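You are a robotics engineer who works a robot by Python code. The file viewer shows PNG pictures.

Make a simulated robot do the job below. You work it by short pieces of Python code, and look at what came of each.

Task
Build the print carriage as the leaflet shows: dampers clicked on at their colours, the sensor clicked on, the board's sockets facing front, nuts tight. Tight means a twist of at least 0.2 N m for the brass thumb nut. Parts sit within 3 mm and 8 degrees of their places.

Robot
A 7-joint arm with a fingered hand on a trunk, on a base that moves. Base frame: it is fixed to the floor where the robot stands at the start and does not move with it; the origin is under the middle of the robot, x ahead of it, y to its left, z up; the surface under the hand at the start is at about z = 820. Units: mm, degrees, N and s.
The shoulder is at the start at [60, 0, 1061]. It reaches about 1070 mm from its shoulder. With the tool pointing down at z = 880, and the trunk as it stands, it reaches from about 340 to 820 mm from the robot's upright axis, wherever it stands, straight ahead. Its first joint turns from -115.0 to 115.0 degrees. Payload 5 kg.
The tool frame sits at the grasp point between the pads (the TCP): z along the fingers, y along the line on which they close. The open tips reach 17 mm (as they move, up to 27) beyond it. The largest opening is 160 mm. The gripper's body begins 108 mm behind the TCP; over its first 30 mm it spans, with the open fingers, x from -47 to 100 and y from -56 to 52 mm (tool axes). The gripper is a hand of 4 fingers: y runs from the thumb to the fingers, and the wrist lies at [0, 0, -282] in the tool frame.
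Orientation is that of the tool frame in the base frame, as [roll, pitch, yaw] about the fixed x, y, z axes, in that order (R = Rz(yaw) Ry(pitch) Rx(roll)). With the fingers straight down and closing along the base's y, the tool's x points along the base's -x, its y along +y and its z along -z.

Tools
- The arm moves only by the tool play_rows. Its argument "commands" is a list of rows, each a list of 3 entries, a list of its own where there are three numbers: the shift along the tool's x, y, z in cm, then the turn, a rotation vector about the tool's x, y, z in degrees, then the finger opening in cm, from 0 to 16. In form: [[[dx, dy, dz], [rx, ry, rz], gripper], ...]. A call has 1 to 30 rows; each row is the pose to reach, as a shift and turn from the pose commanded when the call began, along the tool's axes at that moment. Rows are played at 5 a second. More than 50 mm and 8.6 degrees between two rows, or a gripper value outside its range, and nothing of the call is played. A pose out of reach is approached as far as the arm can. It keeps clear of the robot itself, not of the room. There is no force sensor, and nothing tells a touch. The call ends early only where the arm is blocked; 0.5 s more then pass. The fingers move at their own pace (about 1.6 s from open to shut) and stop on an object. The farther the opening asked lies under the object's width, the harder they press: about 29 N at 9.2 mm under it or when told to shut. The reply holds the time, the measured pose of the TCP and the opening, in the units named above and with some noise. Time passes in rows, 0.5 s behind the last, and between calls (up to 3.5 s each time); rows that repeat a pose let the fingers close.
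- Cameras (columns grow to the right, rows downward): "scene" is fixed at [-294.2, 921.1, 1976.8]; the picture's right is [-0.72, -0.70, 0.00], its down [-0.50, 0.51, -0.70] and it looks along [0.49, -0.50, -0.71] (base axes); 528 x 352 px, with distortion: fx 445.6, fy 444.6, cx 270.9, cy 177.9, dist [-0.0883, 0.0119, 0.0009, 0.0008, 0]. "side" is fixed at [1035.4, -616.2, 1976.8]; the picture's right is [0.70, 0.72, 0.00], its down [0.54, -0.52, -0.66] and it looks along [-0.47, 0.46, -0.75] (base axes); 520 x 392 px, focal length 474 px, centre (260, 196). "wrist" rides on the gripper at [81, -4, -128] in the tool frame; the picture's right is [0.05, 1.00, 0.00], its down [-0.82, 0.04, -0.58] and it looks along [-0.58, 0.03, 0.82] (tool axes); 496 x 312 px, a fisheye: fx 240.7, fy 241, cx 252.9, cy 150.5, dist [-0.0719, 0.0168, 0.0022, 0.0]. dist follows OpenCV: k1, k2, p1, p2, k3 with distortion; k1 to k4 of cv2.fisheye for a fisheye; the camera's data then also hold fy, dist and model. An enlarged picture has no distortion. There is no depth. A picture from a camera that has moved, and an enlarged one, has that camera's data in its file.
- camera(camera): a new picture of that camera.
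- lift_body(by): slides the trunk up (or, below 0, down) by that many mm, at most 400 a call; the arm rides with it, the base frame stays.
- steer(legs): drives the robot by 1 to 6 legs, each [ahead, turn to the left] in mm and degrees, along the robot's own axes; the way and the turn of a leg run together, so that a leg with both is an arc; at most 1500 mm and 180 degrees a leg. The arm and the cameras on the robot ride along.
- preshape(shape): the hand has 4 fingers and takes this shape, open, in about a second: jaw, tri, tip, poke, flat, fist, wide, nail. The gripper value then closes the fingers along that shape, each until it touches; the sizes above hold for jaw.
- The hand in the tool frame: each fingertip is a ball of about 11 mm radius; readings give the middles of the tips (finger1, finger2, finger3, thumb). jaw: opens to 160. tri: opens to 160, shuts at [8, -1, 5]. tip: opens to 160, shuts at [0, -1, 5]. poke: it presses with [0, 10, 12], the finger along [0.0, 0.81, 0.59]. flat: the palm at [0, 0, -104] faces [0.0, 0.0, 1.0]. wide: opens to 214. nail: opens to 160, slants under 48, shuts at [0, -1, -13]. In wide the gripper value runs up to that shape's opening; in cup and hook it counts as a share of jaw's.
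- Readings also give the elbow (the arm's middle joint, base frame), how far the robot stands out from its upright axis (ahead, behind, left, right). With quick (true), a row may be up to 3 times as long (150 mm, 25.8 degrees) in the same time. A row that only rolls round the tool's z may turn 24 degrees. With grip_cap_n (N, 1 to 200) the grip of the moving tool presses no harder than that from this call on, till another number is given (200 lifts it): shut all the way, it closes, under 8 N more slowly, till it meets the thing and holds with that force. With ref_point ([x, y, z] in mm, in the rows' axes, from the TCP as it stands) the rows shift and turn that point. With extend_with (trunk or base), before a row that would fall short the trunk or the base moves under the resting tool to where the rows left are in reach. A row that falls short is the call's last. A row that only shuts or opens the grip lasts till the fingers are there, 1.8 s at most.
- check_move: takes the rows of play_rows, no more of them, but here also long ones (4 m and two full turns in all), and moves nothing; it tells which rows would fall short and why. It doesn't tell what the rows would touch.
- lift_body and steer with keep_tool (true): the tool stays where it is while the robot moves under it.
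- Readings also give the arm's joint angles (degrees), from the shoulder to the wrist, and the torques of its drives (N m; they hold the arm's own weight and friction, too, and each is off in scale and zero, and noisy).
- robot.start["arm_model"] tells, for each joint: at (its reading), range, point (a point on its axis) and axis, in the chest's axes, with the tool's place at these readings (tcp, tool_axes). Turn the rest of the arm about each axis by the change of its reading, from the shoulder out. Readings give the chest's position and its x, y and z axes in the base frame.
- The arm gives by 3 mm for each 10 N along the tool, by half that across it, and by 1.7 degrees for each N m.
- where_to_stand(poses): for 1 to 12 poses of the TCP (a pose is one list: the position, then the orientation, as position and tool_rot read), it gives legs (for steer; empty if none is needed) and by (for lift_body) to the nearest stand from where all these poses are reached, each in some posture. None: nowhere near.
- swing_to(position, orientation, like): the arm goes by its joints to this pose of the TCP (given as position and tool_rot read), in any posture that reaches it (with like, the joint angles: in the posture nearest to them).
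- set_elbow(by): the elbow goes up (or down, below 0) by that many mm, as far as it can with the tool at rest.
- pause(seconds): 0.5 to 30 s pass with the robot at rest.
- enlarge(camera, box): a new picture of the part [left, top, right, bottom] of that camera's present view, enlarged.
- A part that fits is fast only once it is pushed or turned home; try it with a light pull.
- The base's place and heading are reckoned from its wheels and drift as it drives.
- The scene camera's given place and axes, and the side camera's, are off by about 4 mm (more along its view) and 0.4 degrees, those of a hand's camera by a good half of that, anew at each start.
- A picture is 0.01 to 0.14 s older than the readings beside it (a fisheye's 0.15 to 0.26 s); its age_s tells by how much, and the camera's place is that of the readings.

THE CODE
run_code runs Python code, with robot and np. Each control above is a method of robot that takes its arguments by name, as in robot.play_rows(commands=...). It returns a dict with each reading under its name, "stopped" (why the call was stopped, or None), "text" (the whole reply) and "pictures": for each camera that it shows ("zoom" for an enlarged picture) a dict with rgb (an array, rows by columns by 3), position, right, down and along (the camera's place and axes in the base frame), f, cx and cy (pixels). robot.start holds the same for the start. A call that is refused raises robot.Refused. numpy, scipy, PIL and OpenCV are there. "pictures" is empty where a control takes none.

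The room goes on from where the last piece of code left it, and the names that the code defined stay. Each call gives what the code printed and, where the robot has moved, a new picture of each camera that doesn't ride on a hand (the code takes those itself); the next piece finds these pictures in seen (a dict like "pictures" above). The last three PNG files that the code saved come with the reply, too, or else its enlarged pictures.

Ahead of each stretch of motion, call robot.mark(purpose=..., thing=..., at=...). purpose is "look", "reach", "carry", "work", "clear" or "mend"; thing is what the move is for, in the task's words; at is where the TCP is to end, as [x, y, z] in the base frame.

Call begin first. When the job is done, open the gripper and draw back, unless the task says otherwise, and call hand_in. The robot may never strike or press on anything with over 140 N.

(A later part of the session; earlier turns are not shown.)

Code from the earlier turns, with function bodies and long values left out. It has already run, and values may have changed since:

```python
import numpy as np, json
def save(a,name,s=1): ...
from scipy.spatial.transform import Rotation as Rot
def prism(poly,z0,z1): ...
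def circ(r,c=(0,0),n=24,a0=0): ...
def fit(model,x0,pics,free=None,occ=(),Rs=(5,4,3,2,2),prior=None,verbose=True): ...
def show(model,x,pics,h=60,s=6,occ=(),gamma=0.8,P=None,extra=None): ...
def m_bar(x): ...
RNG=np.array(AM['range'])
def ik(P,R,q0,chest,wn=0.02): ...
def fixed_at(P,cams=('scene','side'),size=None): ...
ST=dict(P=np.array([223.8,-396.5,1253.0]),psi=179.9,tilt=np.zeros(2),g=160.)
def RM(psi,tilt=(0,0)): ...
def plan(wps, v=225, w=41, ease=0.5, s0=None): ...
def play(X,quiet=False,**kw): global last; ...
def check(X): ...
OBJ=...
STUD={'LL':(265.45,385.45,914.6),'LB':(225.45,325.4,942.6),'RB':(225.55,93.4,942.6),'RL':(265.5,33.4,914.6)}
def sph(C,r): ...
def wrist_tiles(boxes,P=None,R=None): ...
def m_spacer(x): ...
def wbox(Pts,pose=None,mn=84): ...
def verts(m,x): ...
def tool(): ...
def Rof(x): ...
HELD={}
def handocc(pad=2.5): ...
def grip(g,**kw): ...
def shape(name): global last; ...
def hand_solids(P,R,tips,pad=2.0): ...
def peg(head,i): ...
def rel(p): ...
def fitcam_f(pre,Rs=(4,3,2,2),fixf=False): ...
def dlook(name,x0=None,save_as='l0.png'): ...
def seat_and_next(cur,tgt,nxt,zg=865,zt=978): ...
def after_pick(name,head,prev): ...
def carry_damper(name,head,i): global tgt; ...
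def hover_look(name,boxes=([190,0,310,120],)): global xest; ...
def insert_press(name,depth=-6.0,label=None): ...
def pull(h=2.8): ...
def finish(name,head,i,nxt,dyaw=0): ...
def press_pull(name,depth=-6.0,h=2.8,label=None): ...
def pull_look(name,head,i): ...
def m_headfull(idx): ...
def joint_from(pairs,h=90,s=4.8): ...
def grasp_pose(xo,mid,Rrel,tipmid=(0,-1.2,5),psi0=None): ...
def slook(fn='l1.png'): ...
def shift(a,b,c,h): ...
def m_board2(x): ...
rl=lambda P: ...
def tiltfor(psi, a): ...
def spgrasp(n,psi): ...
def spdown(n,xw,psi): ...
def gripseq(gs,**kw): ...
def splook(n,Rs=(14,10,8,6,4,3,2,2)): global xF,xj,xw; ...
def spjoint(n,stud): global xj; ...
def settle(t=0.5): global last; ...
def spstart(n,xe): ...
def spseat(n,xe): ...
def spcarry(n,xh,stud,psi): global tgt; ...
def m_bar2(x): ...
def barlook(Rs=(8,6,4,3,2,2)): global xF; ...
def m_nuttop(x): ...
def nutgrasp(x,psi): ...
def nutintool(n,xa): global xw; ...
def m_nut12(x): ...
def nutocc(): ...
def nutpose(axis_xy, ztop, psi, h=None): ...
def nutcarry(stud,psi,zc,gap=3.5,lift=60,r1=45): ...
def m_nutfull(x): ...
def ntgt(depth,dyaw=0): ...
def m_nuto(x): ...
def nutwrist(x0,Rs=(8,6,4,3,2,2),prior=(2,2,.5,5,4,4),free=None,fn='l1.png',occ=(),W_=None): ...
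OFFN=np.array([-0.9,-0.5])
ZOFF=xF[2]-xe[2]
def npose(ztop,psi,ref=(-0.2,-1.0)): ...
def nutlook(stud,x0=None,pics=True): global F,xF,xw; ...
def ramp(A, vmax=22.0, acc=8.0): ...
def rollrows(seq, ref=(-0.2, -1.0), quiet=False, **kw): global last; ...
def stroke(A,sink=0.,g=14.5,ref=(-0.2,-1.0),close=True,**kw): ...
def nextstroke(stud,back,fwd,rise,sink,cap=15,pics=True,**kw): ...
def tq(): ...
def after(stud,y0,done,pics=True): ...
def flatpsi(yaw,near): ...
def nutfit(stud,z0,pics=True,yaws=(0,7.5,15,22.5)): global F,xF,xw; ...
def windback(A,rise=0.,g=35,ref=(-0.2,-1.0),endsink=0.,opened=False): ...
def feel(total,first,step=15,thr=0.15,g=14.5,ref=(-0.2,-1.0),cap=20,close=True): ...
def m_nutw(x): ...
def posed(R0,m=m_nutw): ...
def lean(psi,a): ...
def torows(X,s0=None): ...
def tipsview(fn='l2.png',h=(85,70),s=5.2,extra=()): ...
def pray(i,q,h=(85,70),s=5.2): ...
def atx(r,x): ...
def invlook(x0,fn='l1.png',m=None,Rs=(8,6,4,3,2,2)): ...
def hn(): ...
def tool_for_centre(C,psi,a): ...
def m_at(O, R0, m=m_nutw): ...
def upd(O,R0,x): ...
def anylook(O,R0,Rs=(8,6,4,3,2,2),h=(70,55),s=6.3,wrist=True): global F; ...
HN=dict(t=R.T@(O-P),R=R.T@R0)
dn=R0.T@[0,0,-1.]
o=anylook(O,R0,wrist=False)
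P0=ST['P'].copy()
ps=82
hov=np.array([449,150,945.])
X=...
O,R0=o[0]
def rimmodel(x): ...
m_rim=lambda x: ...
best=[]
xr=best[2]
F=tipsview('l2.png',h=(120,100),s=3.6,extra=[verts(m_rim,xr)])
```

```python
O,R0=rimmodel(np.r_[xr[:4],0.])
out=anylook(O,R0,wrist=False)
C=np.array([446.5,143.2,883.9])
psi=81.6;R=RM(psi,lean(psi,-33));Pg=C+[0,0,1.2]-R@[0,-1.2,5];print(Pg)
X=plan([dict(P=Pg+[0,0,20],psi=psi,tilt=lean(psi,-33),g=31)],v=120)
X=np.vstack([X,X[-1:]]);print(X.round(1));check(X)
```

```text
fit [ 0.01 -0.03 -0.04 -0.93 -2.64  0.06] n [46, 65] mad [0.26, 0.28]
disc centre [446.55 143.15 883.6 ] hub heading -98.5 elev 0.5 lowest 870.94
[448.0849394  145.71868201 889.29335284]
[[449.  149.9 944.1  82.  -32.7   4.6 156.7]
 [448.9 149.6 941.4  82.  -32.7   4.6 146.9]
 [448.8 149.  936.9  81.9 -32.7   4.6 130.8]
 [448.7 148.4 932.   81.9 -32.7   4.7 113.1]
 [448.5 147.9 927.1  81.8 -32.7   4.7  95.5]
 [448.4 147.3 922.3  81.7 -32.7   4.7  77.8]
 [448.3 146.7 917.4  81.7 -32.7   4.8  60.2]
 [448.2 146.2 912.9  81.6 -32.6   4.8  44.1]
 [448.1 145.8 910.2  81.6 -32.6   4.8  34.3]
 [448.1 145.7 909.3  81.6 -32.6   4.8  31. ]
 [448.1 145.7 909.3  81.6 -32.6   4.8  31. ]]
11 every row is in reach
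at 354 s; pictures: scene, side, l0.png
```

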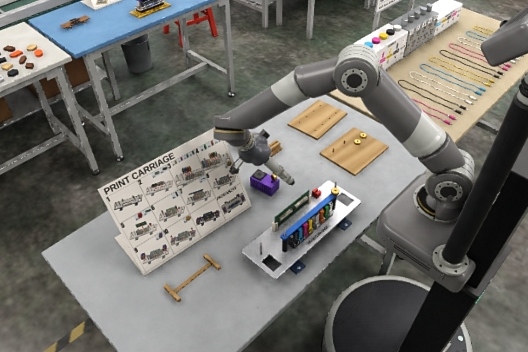

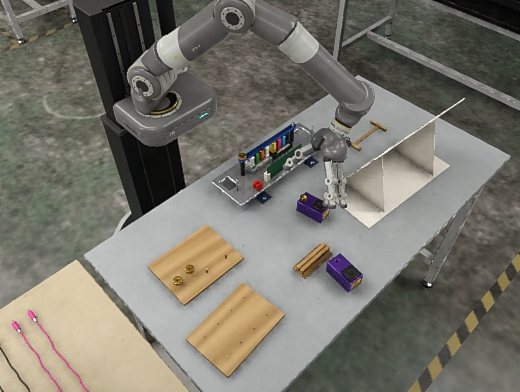

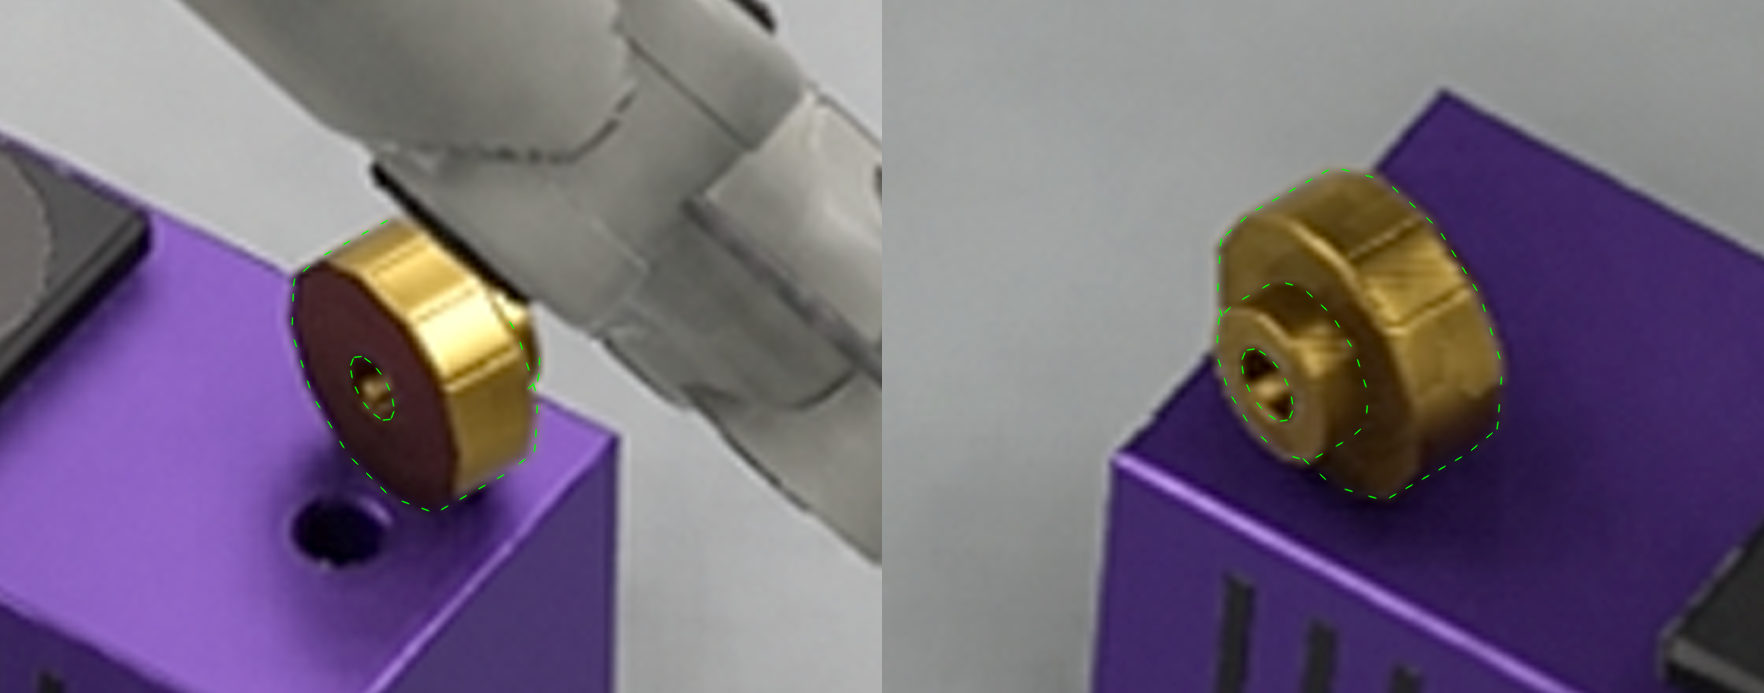

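```python
robot.mark(purpose='mend',thing='brass thumb nut',at=rl(Pg))
play(X,grip_cap_n=15)
out=anylook(O,R0,wrist=True,Rs=(14,10,8,6,4,3,2,2))
F=tipsview('l2.png',h=(100,85),s=4.3,extra=[verts(m_rim,xr)])
```

```text
rows 11 t 357.0 cmd [448.1 145.7 909.3] psi 81.6 g 31.0 | read-cmd [-1.   1.5  0.9] rot [-0.02 -0.17  0.31] grip 31.0
  tips [[30.4, 124.4, -14.9], [-0.1, 24.9, 6.1], [-30.0, 124.2, -15.4], [0.1, -27.9, 3.6]] 
  q [-25.0, 44.7, 6.3, 89.9, -56.1, 84.2, 31.4] tau [0.32, -29.23, -0.32, -8.79, -0.67, 0.35, -0.02] cz 1145.6
fit [ 0.06 -0.2  -0.8   1.41 -7.53 -0.33] n [102] mad [0.16]
fit [-0.1   0.1   0.67 -2.49  0.68 -0.48] n [9, 63] mad [0.18, 0.3]
disc centre [446.58 142.98 882.58] hub heading -98.7 elev -2.5 lowest 869.6
disc centre [446.44 143.09 883.47] hub heading -99.2 elev 0.0 lowest 870.67
tips (cmd frame) [[472.2 138.7 904.2]
 [420.2 147.9 906.2]]
at 357 s; pictures: scene, side, l1.png, l0.png, l2.png
```

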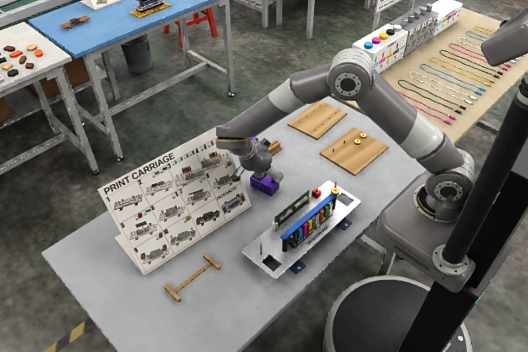

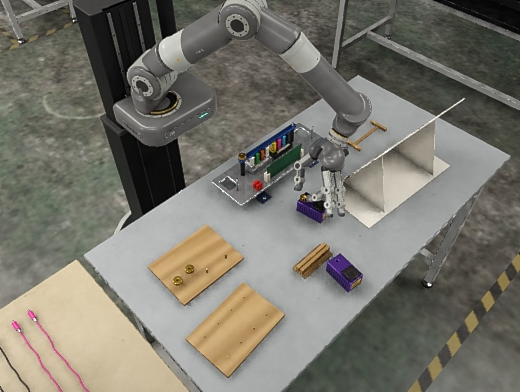

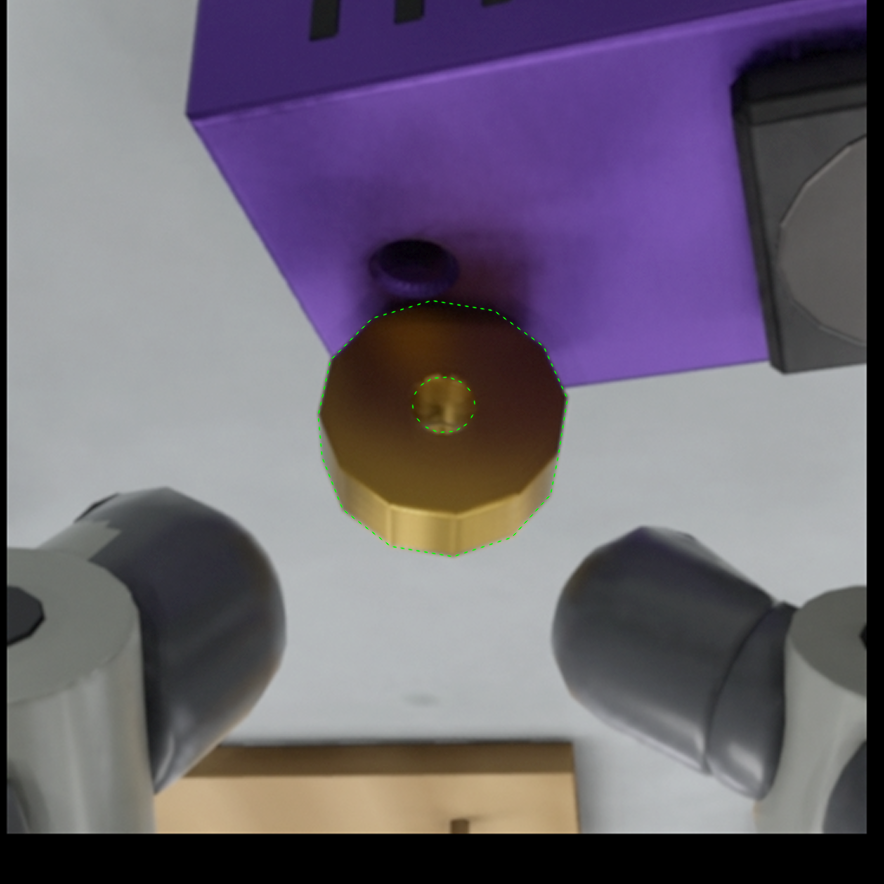

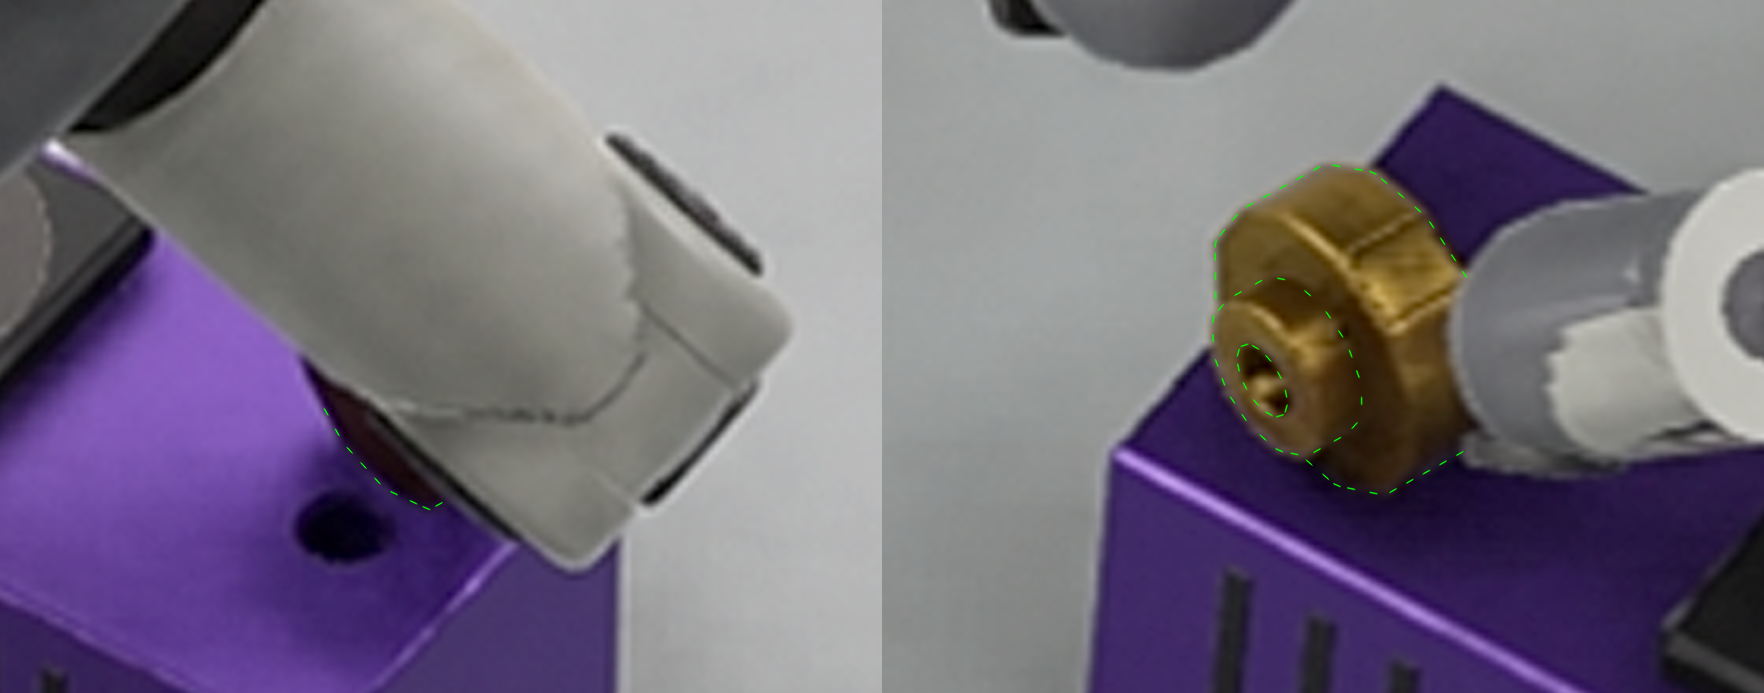

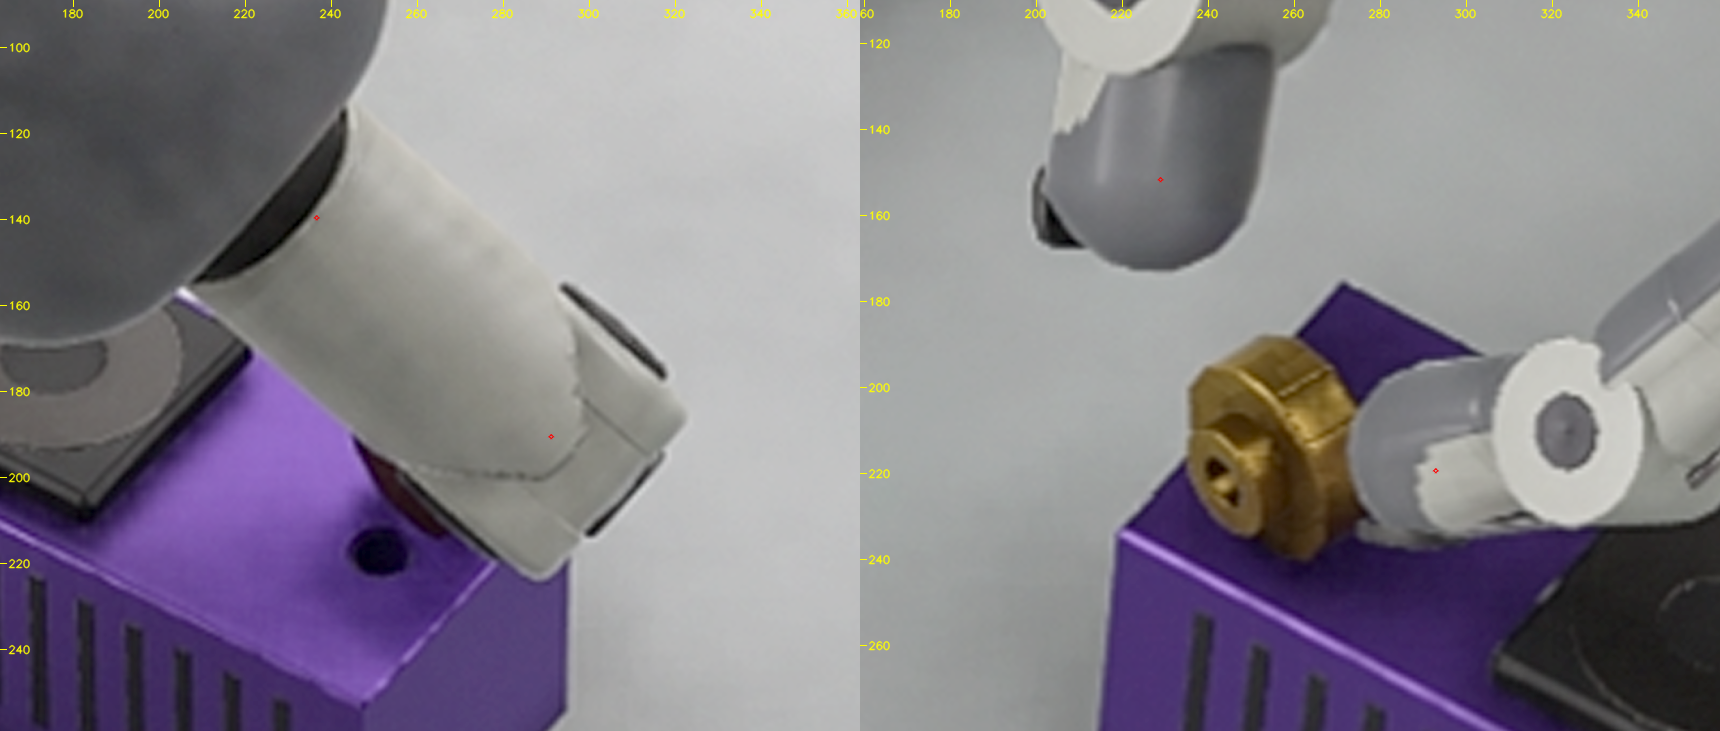

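```python
P,R=tool();tp=np.array(last['fingertips']);Ow,Rw=out[0]
W_=wrist_tiles([wbox(verts(m_at(Ow,Rw),np.zeros(6)),mn=120)])
mb=lambda x:([P+(sph(tp[1],10.5)+x[:3])@R.T,P+(sph(tp[3],12.5)+x[:3])@R.T],[])
save(show(mb,np.zeros(6),W_,(190,190),2.4,extra=[np.array([Ow-4.8*Rw[:,2]+[0,0,k] for k in (0,10,22.6)])]),'l1.png')
print(R.T@(Ow-4.8*Rw[:,2]-P), R.T@(Ow-4.8*Rw[:,2]+[0,0,22]-P))
```

```text
[12.09361342 -1.0851309  23.99727644] [ 0.11155465 -1.0851309   5.54652394]
at 357 s; pictures: l1.png
```

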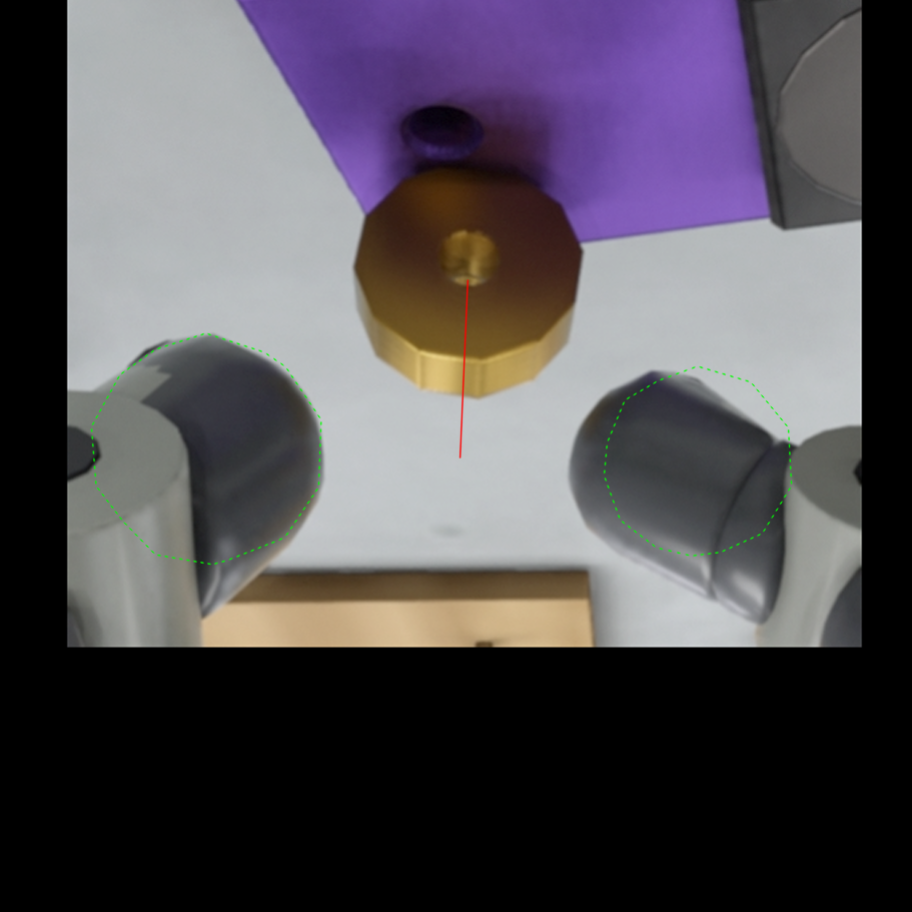

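```python
Pg=np.array([449.05,145.5,887.7])
X=plan([dict(P=np.r_[Pg[:2],904],g=35,v=40),dict(P=Pg,v=45)],ease=0.3);X[:,6]=35;X=np.vstack([X,X[-1:]]);print(X.round(1))
robot.mark(purpose='mend',thing='brass thumb nut',at=rl(Pg))
play(X)
out=anylook(Ow,Rw,wrist=True,Rs=(10,8,6,4,3,2,2))
P,R=tool();print(R.T@(out[0][0]-4.8*out[0][1][:,2]-P))
```

```text
[[448.6 145.6 906.7  81.6 -32.6   4.8  35. ]
 [449.  145.5 898.9  81.6 -32.6   4.8  35. ]
 [449.  145.5 890.7  81.6 -32.6   4.8  35. ]
 [449.  145.5 887.7  81.6 -32.6   4.8  35. ]
 [449.  145.5 887.7  81.6 -32.6   4.8  35. ]]
rows 5 t 358.3 cmd [449.  145.5 887.7] psi 81.6 g 35.0 | read-cmd [0.1 0.8 2.2] rot [-0.04 -0.25  0.26] grip 34.6
  tips [[30.4, 124.4, -14.9], [0.4, 27.0, 5.4], [-30.0, 124.7, -14.4], [0.2, -30.3, 5.2]] 
  q [-25.0, 46.7, 6.2, 89.7, -55.9, 82.1, 33.2] tau [0.0, -28.9, 0.2, -8.0, -0.42, 0.08, -0.04] cz 1145.6
fit [ 0.2   0.86 -0.46  0.24  0.1   0.17] n [116] mad [0.16]
fit [-0.09 -1.04  1.44 -3.92 -0.19  0.06] n [71] mad [0.35]
disc centre [446.8  143.84 882.1 ] hub heading -98.5 elev -2.7 lowest 869.11
disc centre [446.71 142.79 883.86] hub heading -98.4 elev 1.1 lowest 870.96
[ 1.39596777 -1.98690581  5.77167116]
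at 358 s; pictures: scene, side, l1.png, l0.png
```

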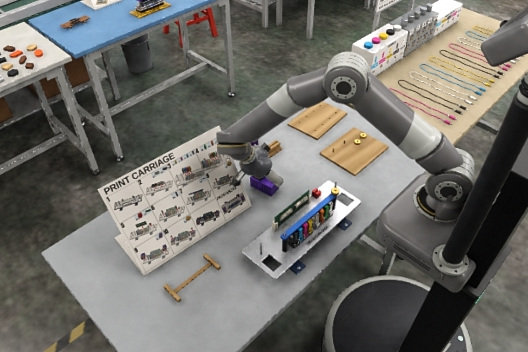

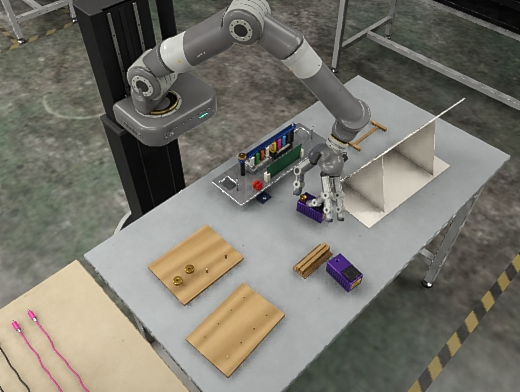

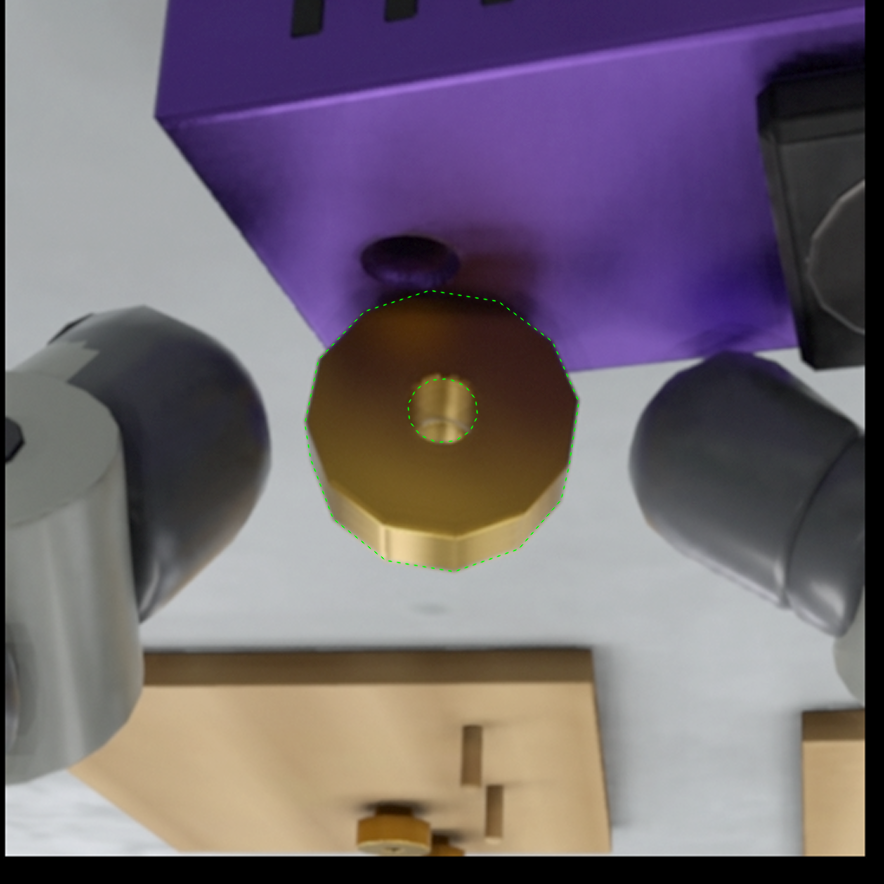

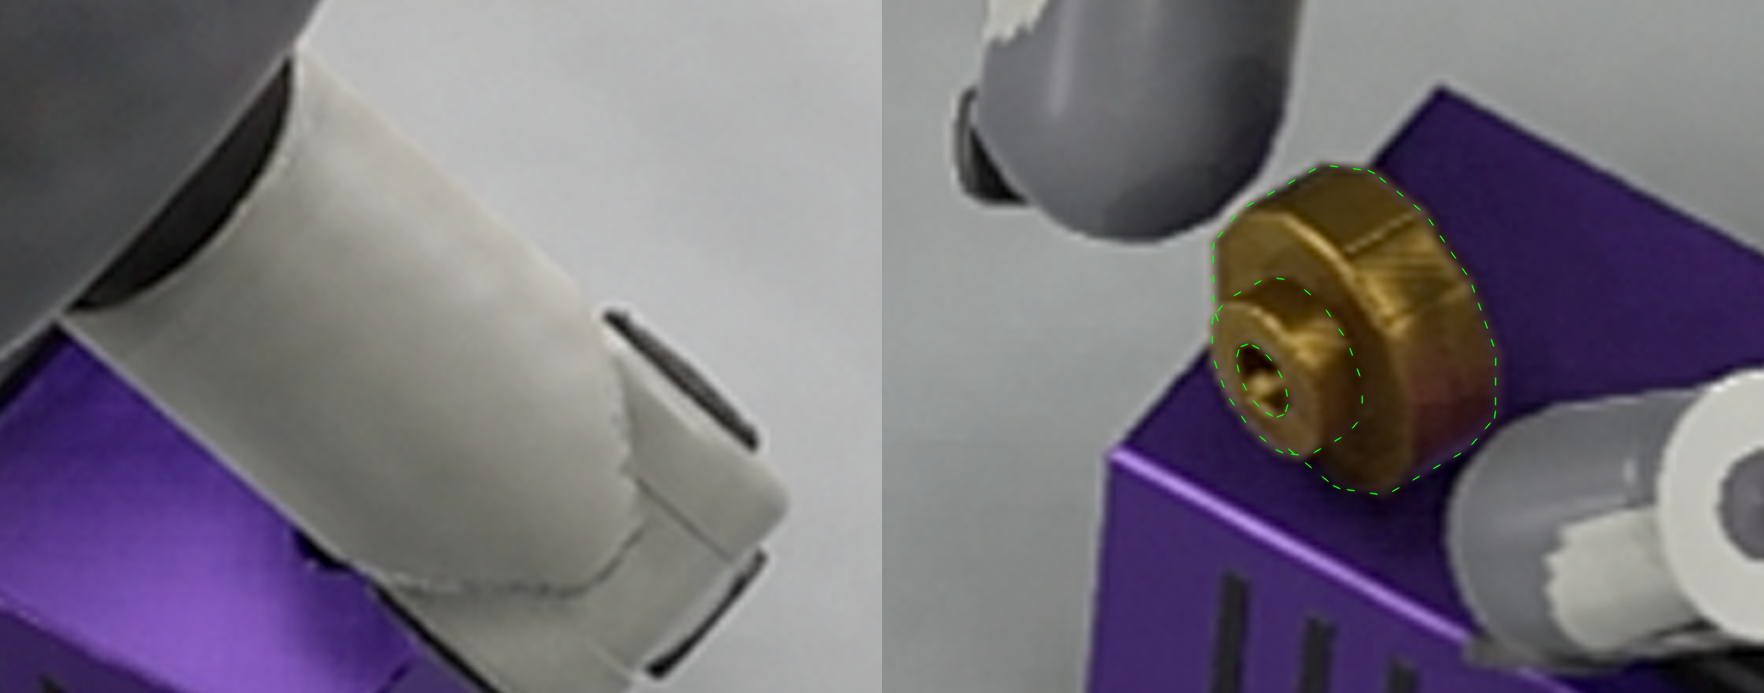

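```python
grip(14.5,grip_cap_n=18)
out=anylook(*out[0],wrist=True,Rs=(10,8,6,4,3,2,2))
P,R=tool();print(R.T@(out[0][0]-4.8*out[0][1][:,2]-P))
```

```text
rows 1 t 359.6 cmd [449.  145.5 887.7] psi 81.6 g 14.5 | read-cmd [0.3 1.1 1.8] rot [-0.04 -0.25  0.26] grip 21.0
  tips [[29.8, 114.8, -6.7], [-0.7, 20.4, 5.4], [-29.9, 114.5, -6.2], [0.6, -20.8, 2.7]] 
  q [-25.0, 46.8, 6.2, 89.7, -55.9, 82.0, 33.3] tau [0.14, -27.8, 0.4, -7.87, -0.16, 0.46, -0.13] cz 1145.6
fit [ 2.34 -0.35  0.51  1.63  2.41 -1.46] n [78] mad [0.16]
fit [-0.33 -0.21  0.42 -5.17  0.34  0.86] n [54] mad [0.3]
disc centre [449.   143.52 882.51] hub heading -100.1 elev -4.0 lowest 869.54
disc centre [448.74 143.29 883.36] hub heading -99.2 elev 1.2 lowest 870.55
[1.17505902 0.24324271 5.42593351]
at 360 s; pictures: scene, side, l1.png, l0.png
```

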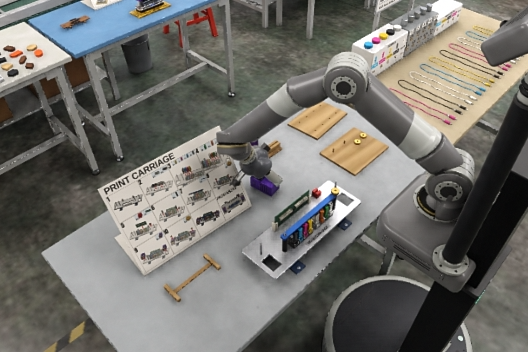

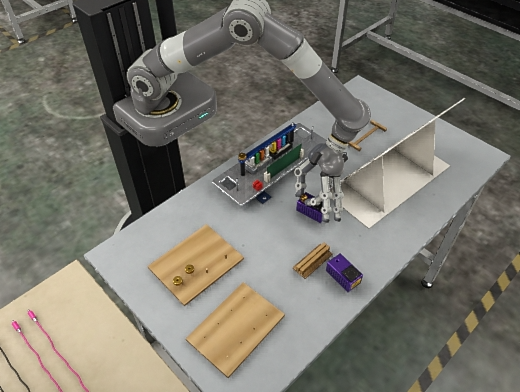

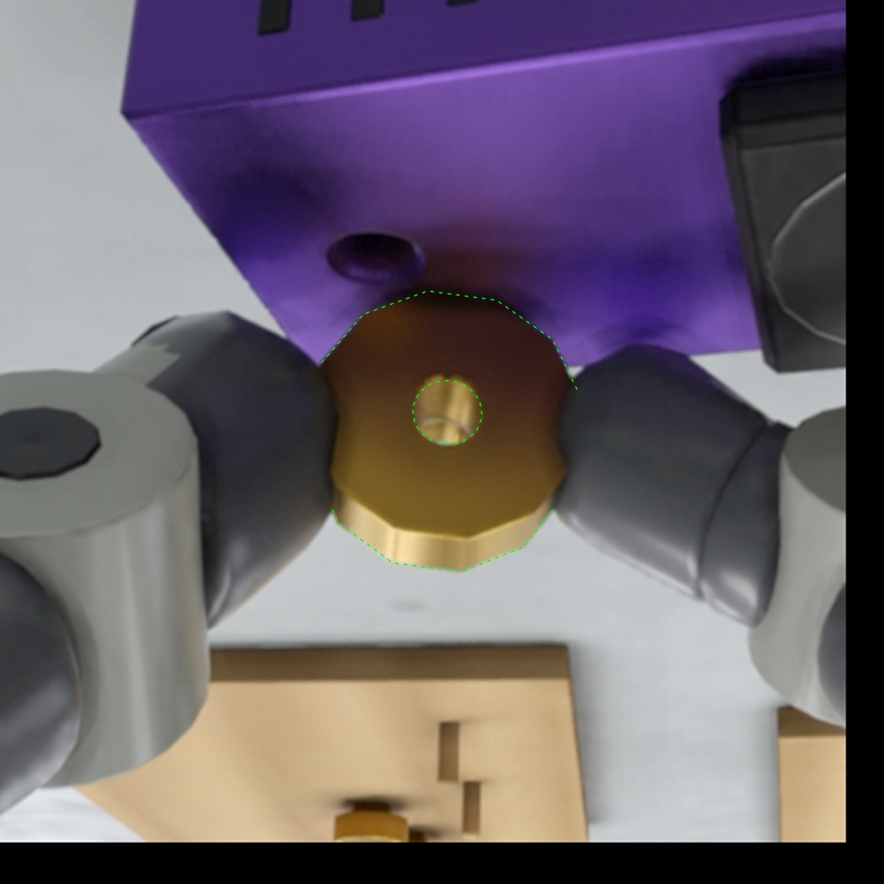

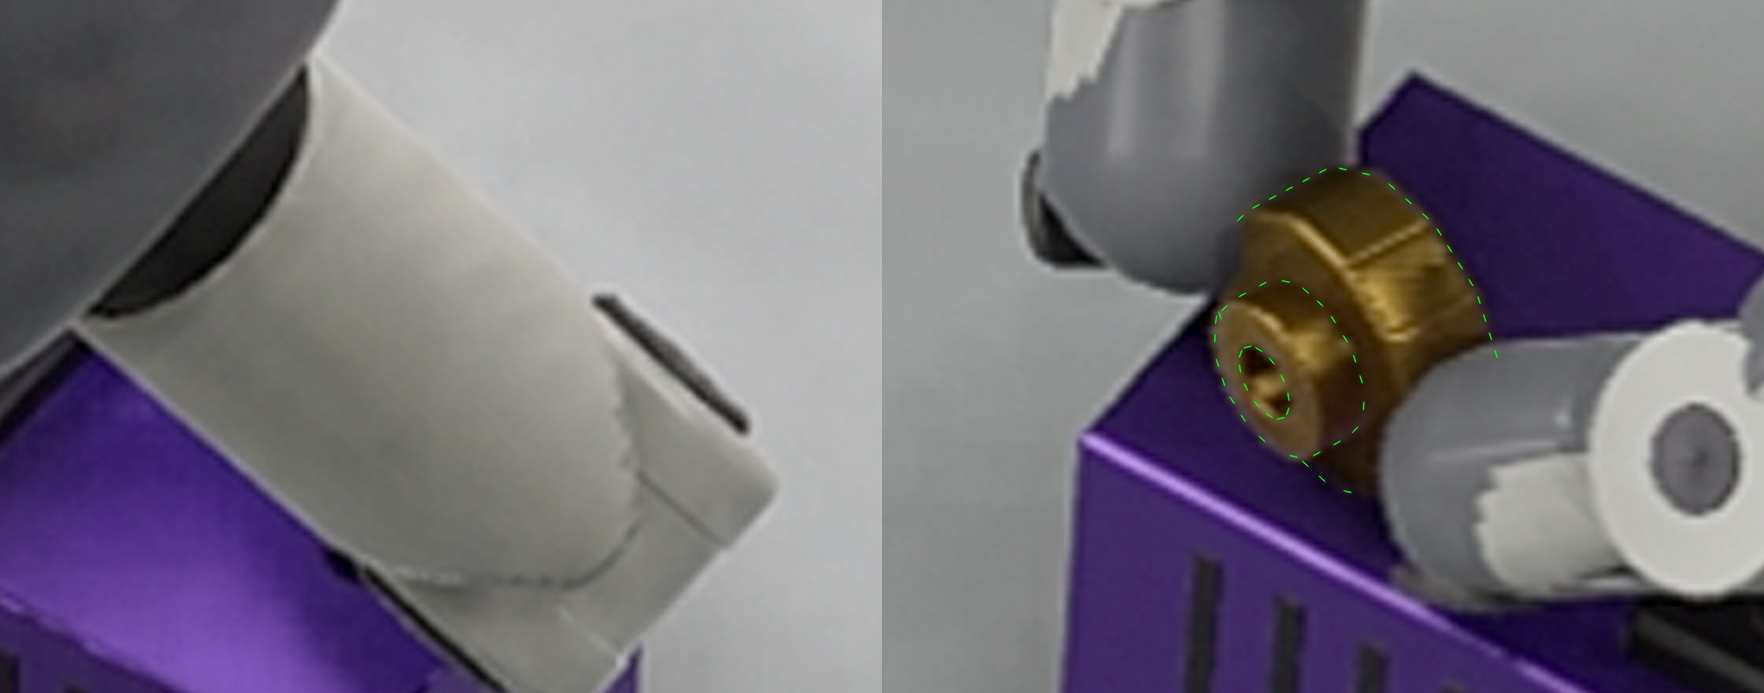

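```python
from scipy.optimize import least_squares
P,R=tool();Ow,Rw=out[0];Cw=Ow-4.8*Rw[:,2]
# take the axis as level (it stands on the lamp), heading between both fits
h=np.radians(-99.6);zt=-np.array([np.cos(h),np.sin(h),0.]);ax=np.cross(Rw[:,2],zt);Rw2=Rot.from_rotvec(ax).as_matrix()@Rw
HN=dict(t=R.T@(Cw+4.8*Rw2[:,2]-P),R=R.T@Rw2);print(HN)
def upright(C,psi):
    # tool pose that holds the nut's axis upright (hub down) with the disc centre at C
    f=lambda t:(RM(psi,t)@HN['R'][:,2])[:2]
    t=least_squares(f,lean(psi,57)).x;R=RM(psi,t);assert (R@HN['R'][:,2])[2]>0.99
    return dict(P=np.array(C,float)-R@(HN['t']+HN['R']@[0,0,-4.8]),psi=psi,tilt=t)
s=np.array(STUD['LB']);print(s)
for psi in (90,105,120,135):
    g=upright(s+[0,0,9.5+6],psi);print(psi,g)
    X=plan([dict(P=ST['P']+[0,0,30],v=80),dict(g,P=np.r_[(ST['P'][:2]*.6+g['P'][:2]*.4),1000],psi=ST['psi']*.55+psi*.45,tilt=ST['tilt']*.55+g['tilt']*.45,r=80),dict(g,P=g['P']+[0,0,20],r=20),dict(g,v=60)],v=180)
    check(X)
```

```text
{'t': array([5.19964727, 0.34380166, 2.8120136 ]), 'R': array([[ 0.54166092,  0.05995981,  0.83845589],
       [ 0.0779065 , -0.99674053,  0.02094978],
       [ 0.83697911,  0.05397349, -0.54456665]])}
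[225.45 325.4  942.6 ]
90 {'P': array([225.10651756, 320.21312853, 960.06445139]), 'psi': 90, 'tilt': array([56.9871592 , -1.42388952])}
17 would fall short: row 15, 16, 17 (row 15: joint 4 at its end (1 is at the shoulder); short by 5.0 mm and 1.0 degrees; the last pose is in reach with the trunk moved by 50.0 mm; with extend_with the robot looks for a place from which the rows are in reach)
105 {'P': array([226.46068256, 320.30096709, 960.06445139]), 'psi': 105, 'tilt': array([55.41389856, 13.37399046])}
17 every row is in reach
120 {'P': array([227.74597122, 320.73629632, 960.06445139]), 'psi': 120, 'tilt': array([50.06427232, 27.2604551 ])}
17 every row is in reach
135 {'P': array([228.87479323, 321.48944925, 960.06445139]), 'psi': 135, 'tilt': array([41.30284865, 39.28916477])}
18 every row is in reach
at 360 s; pictures: scene, side
```

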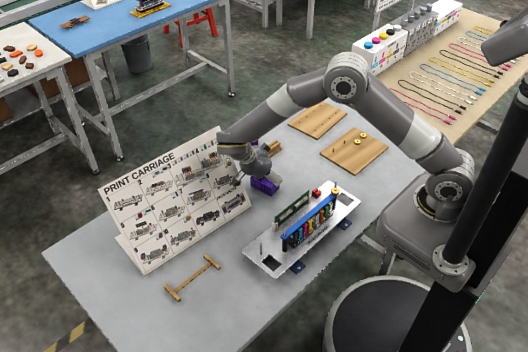

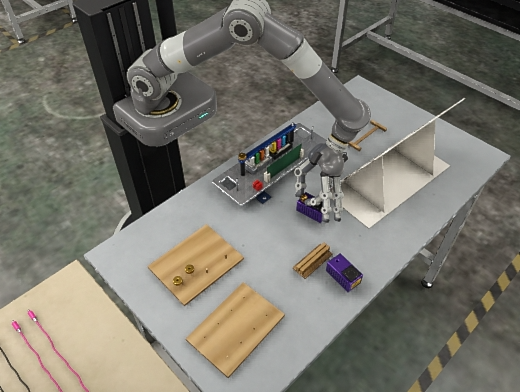

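```python
psi=122;g=upright(s+[0,0,9.5+5],psi)
X1=plan([dict(P=ST['P']+[0,0,24],v=70)],ease=0.3);s1=dict(ST,P=X1[-1,:3])
X=plan([dict(P=s1['P']+[0,0,25],v=120,r=25),dict(g,P=np.r_[(ST['P'][:2]*.6+g['P'][:2]*.4),1005],psi=ST['psi']*.55+psi*.45,tilt=ST['tilt']*.55+g['tilt']*.45,r=80),dict(g,P=g['P']+[0,0,22],r=20),dict(g,v=60)],v=180,s0=s1)
X=np.vstack([X,X[-1:]])
q=np.array(last['joint angles']);ch=np.array(last['chest position'])
for x in X:
    R=RM(x[3],x[4:6]);q,e=ik(x[:3],R,q,ch);S=hand_solids(x[:3],R,last['fingertips'],0)
    print(x.round(0),q.round(0),round(e,1),'lowest',min(V[:,2].min() for V in S).round(0),'wrist',(x[:3]-282*R[:,2]).round(0))
print(RNG.T)
```

```text
[449. 146. 916.  82. -33.   5.  15.] [-25.  44.   6.  90. -56.  85.  31.] 0.0 lowest 896.0 wrist [ 471.  297. 1153.]
[446. 148. 932.  82. -31.   5.  14.] [-24.  42.   7.  90. -55.  86.  28.] 0.0 lowest 910.0 wrist [ 470.  294. 1171.]
[431. 160. 950.  85. -25.   7.  14.] [-21.  38.  10.  92. -50.  85.  23.] 0.0 lowest 924.0 wrist [ 465.  280. 1203.]
[414. 173. 963.  89. -18.   9.  14.] [-16.  35.  14.  95. -44.  83.  17.] 0.0 lowest 933.0 wrist [ 458.  261. 1228.]
[397. 186. 975.  92. -11.  11.  14.] [-12.  32.  17.  97. -38.  81.  10.] 0.0 lowest 944.0 wrist [ 452.  241. 1246.]
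[380. 200. 984.  96.  -4.  13.  14.] [ -8.  29.  21. 100. -31.  78.   3.] 0.0 lowest 953.0 wrist [ 444.  221. 1258.]
[362. 215. 991.  99.   3.  15.  14.] [ -3.  28.  24. 103. -23.  76.  -4.] 0.0 lowest 956.0 wrist [ 436.  202. 1263.]
[343. 230. 995. 102.  10.  17.  14.] [  2.  26.  27. 106. -16.  73. -11.] 0.0 lowest 955.0 wrist [ 426.  183. 1260.]
[323. 245. 996. 106.  17.  19.  14.] [  7.  26.  31. 109.  -8.  71. -19.] 0.0 lowest 954.0 wrist [ 416.  166. 1251.]
[303. 261. 995. 109.  24.  21.  14.] [ 11.  26.  35. 113.  -1.  68. -27.] 0.0 lowest 952.0 wrist [ 403.  151. 1234.]
[283. 277. 991. 113.  31.  24.  14.] [ 16.  28.  39. 117.   7.  64. -36.] 0.0 lowest 950.0 wrist [ 390.  138. 1212.]
[262. 294. 987. 116.  37.  26.  14.] [ 21.  31.  43. 121.  13.  61. -44.] 0.0 lowest 949.0 wrist [ 375.  128. 1185.]
[242. 310. 983. 120.  44.  28.  14.] [ 25.  36.  47. 124.  19.  57. -53.] 0.0 lowest 950.0 wrist [ 359.  120. 1156.]
[229. 320. 970. 122.  49.  29.  14.] [ 27.  41.  49. 126.  22.  54. -58.] 0.0 lowest 940.0 wrist [ 349.  117. 1124.]
[228. 321. 961. 122.  49.  29.  14.] [ 26.  42.  48. 126.  22.  52. -59.] 0.0 lowest 932.0 wrist [ 348.  117. 1115.]
[228. 321. 959. 122.  49.  29.  14.] [ 26.  43.  48. 126.  22.  52. -59.] 0.0 lowest 930.0 wrist [ 348.  117. 1113.]
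[228. 321. 959. 122.  49.  29.  14.] [ 26.  43.  48. 126.  22.  52. -59.] 0.0 lowest 930.0 wrist [ 348.  117. 1113.]
[[-112.  -18. -147.    2. -164. -164. -172.]
 [ 112.  155.  147.  147.  164.  164.  172.]]
at 360 s; pictures: none, as the robot has not moved
```

```python
robot.mark(purpose='mend',thing='brass thumb nut',at=rl(g['P']))
play(X1)
tp=np.array(last['fingertips']);ok=tp[1,1]-tp[3,1]>38 and tp[1,2]>3
print(ok)
if ok:
    robot.mark(purpose='carry',thing='brass thumb nut',at=rl(g['P']-[0,0,11]))
    play(X)
    out=anylook(*hn(),wrist=True,Rs=(12,10,8,6,4,3,2,2))
```

```text
rows 4 t 360.9 cmd [449.  145.5 911.7] psi 81.6 g 14.5 | read-cmd [-1.1  1.   0.3] rot [-0.02 -0.17  0.31] grip 22.6
  tips [[29.8, 95.1, 5.8], [-0.7, 20.4, 5.4], [-29.6, 95.0, 4.9], [-0.1, -21.6, 3.3]] 
  q [-25.1, 44.5, 6.0, 89.8, -55.8, 84.2, 31.1] tau [-0.1, -29.33, -0.33, -8.93, -0.67, 0.49, -0.07] cz 1145.6
True
rows 17 t 364.7 cmd [227.9 320.8 959.1] psi 122.0 g 14.5 | read-cmd [-1.3  1.5  1.6] rot [-0.24  0.04  0.06] grip 21.2
  tips [[30.2, 94.5, 5.0], [0.3, 20.3, 5.4], [-29.9, 93.7, 5.3], [-0.1, -21.6, 3.3]] 
  q [25.7, 42.2, 48.0, 125.7, 22.7, 52.4, -59.0] tau [0.15, -18.73, 6.99, -4.1, 0.89, 1.15, -0.15] cz 1146.4
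fit [-0.2  -0.71  0.8   2.23  0.04 -1.95] n [99] mad [0.1]
fit [-2.68  1.6   1.05 -6.16 -1.53 -0.13] n [53] mad [0.19]
disc centre [225.25 324.88 957.9 ] hub heading 90.1 elev -87.8 lowest 948.15
disc centre [222.7  325.96 958.96] hub heading -68.8 elev -85.8 lowest 949.01
at 365 s; pictures: scene, side, l1.png, l0.png
```

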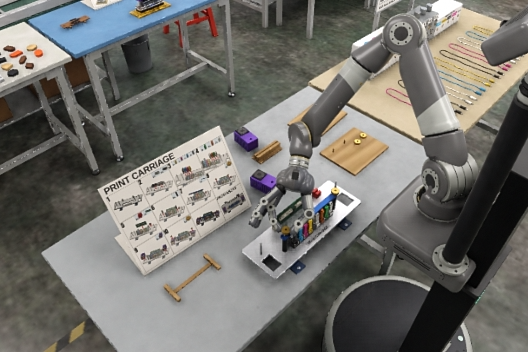

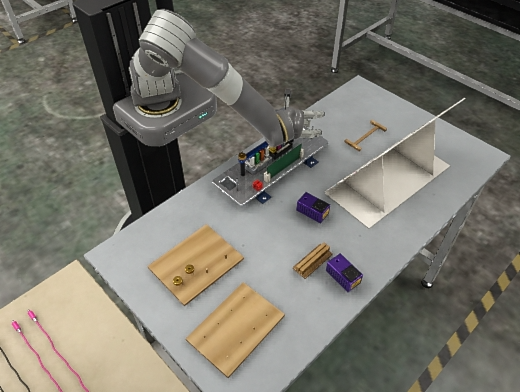

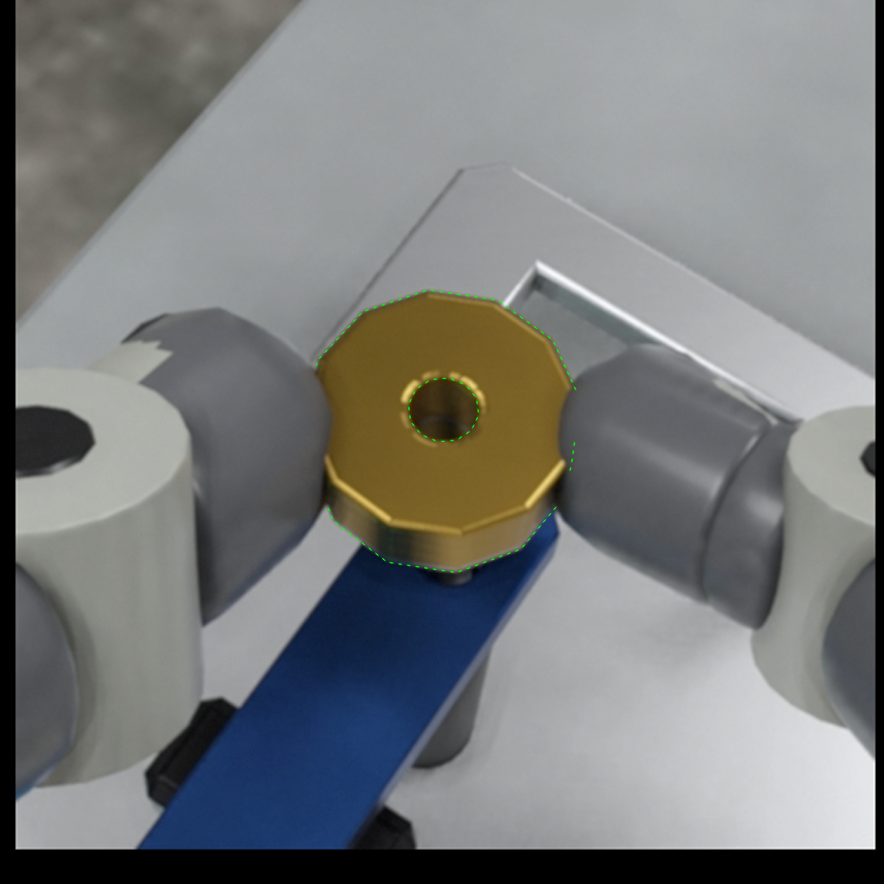

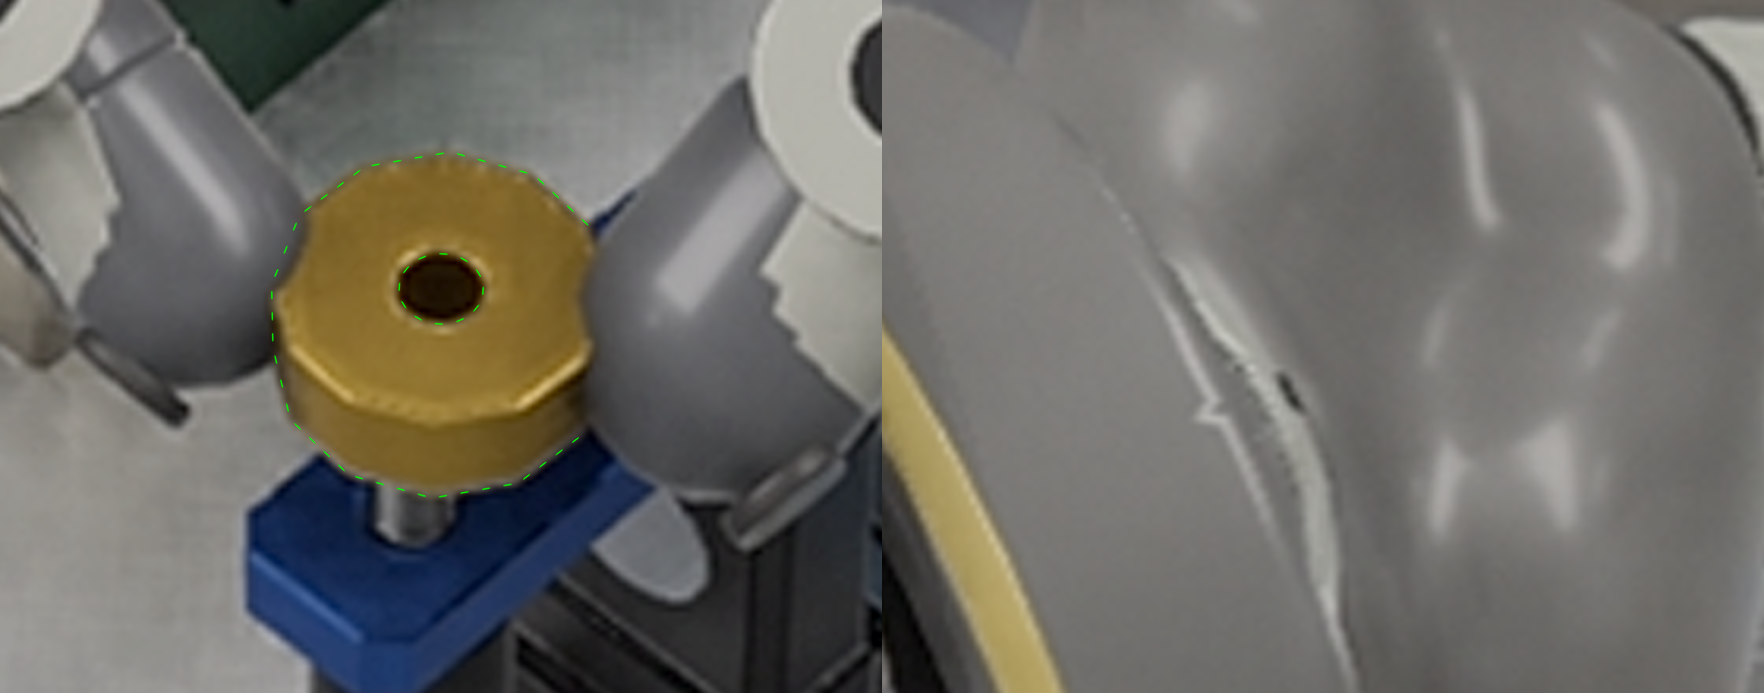

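```python
Ow,Rw=out[0]
xb=OBJ['bar'][1]
def m_end(x):
    S,C=m_bar(np.r_[xb[:6]]);V=prism(circ(2.9,s[:2]),931.9,942.6);sp=m_spacer(OBJ['sp2'][1])[0]
    return [v+x[:3] for v in S+[V]+sp],[]
mn=m_at(Ow,Rw);Vn=verts(mn,np.zeros(6))
W_=wrist_tiles([wbox(np.vstack([Vn,s-[0,0,60],s-[0,45,12]]),mn=120)])
oc=handocc(1.5)+mn(np.zeros(6))[0]
xe=fit(m_end,np.r_[1.3,-1.5,-1.5,0,0,0],W_,occ=oc,free=[0,1,2],Rs=(10,8,6,4,3,2),prior=(2,2,2,1,1,1))
save(show(m_end,xe,W_,(200,200),2.2,occ=oc),'l1.png')
Fs=fixed_at(np.vstack([Vn,s-[0,0,20]]))[:1]
xs_=fit(m_end,np.zeros(6),Fs,occ=handocc(3)+mn(np.r_[-2.5,1.2,1,0,0,0])[0],free=[0,1,2],Rs=(4,3,2),prior=(1,1,1,1,1,1))
xn=fit(mn,np.r_[-2.5,1.2,1,0,0,0],Fs,occ=handocc(1),Rs=(4,3,2,2),prior=(2,2,2,.7,.7,2))
save(show(lambda x:(m_end(xs_)[0]+mn(xn)[0],mn(xn)[1]),xs_,Fs,(90,80),5),'l0.png')
# combine: d = true hand - commanded hand
A=[];b=[]
def perp(v): v=v/np.linalg.norm(v);return np.eye(3)-np.outer(v,v)
Pw=perp(s-[0,0,10]-W_[0]['position']);Ps=perp(s-Fs[0]['position'])
d=np.linalg.lstsq(np.vstack([Pw,Ps]),np.r_[Pw@-xe[:3],Ps@(xn[:3]-xs_[:3])],rcond=None)[0];print('d',d.round(2),Pw@(d+xe[:3]),Ps@(d-xn[:3]+xs_[:3]))
print('hub end - stud top',(Ow-14.3*Rw[:,2]+d-s).round(2),'top centre - stud top',(Ow+d-s).round(2))
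```

```text
fit [ 1.53  2.01 -6.96  0.    0.    0.  ] n [247] mad [0.18]
fit [ 0.28 -0.41  1.47  0.    0.    0.  ] n [146] mad [0.2]
fit [-2.96  2.    1.66 -6.59 -0.7   0.05] n [54] mad [0.15]
d [-2.82  1.32 -1.33] [0.33031148 0.24461031 0.02626253] [-0.33031148 -0.24461031 -0.02626253]
hub end - stud top [-3.02  1.17  4.48] top centre - stud top [-3.02  0.61 18.77]
at 365 s; pictures: l1.png, l0.png
```

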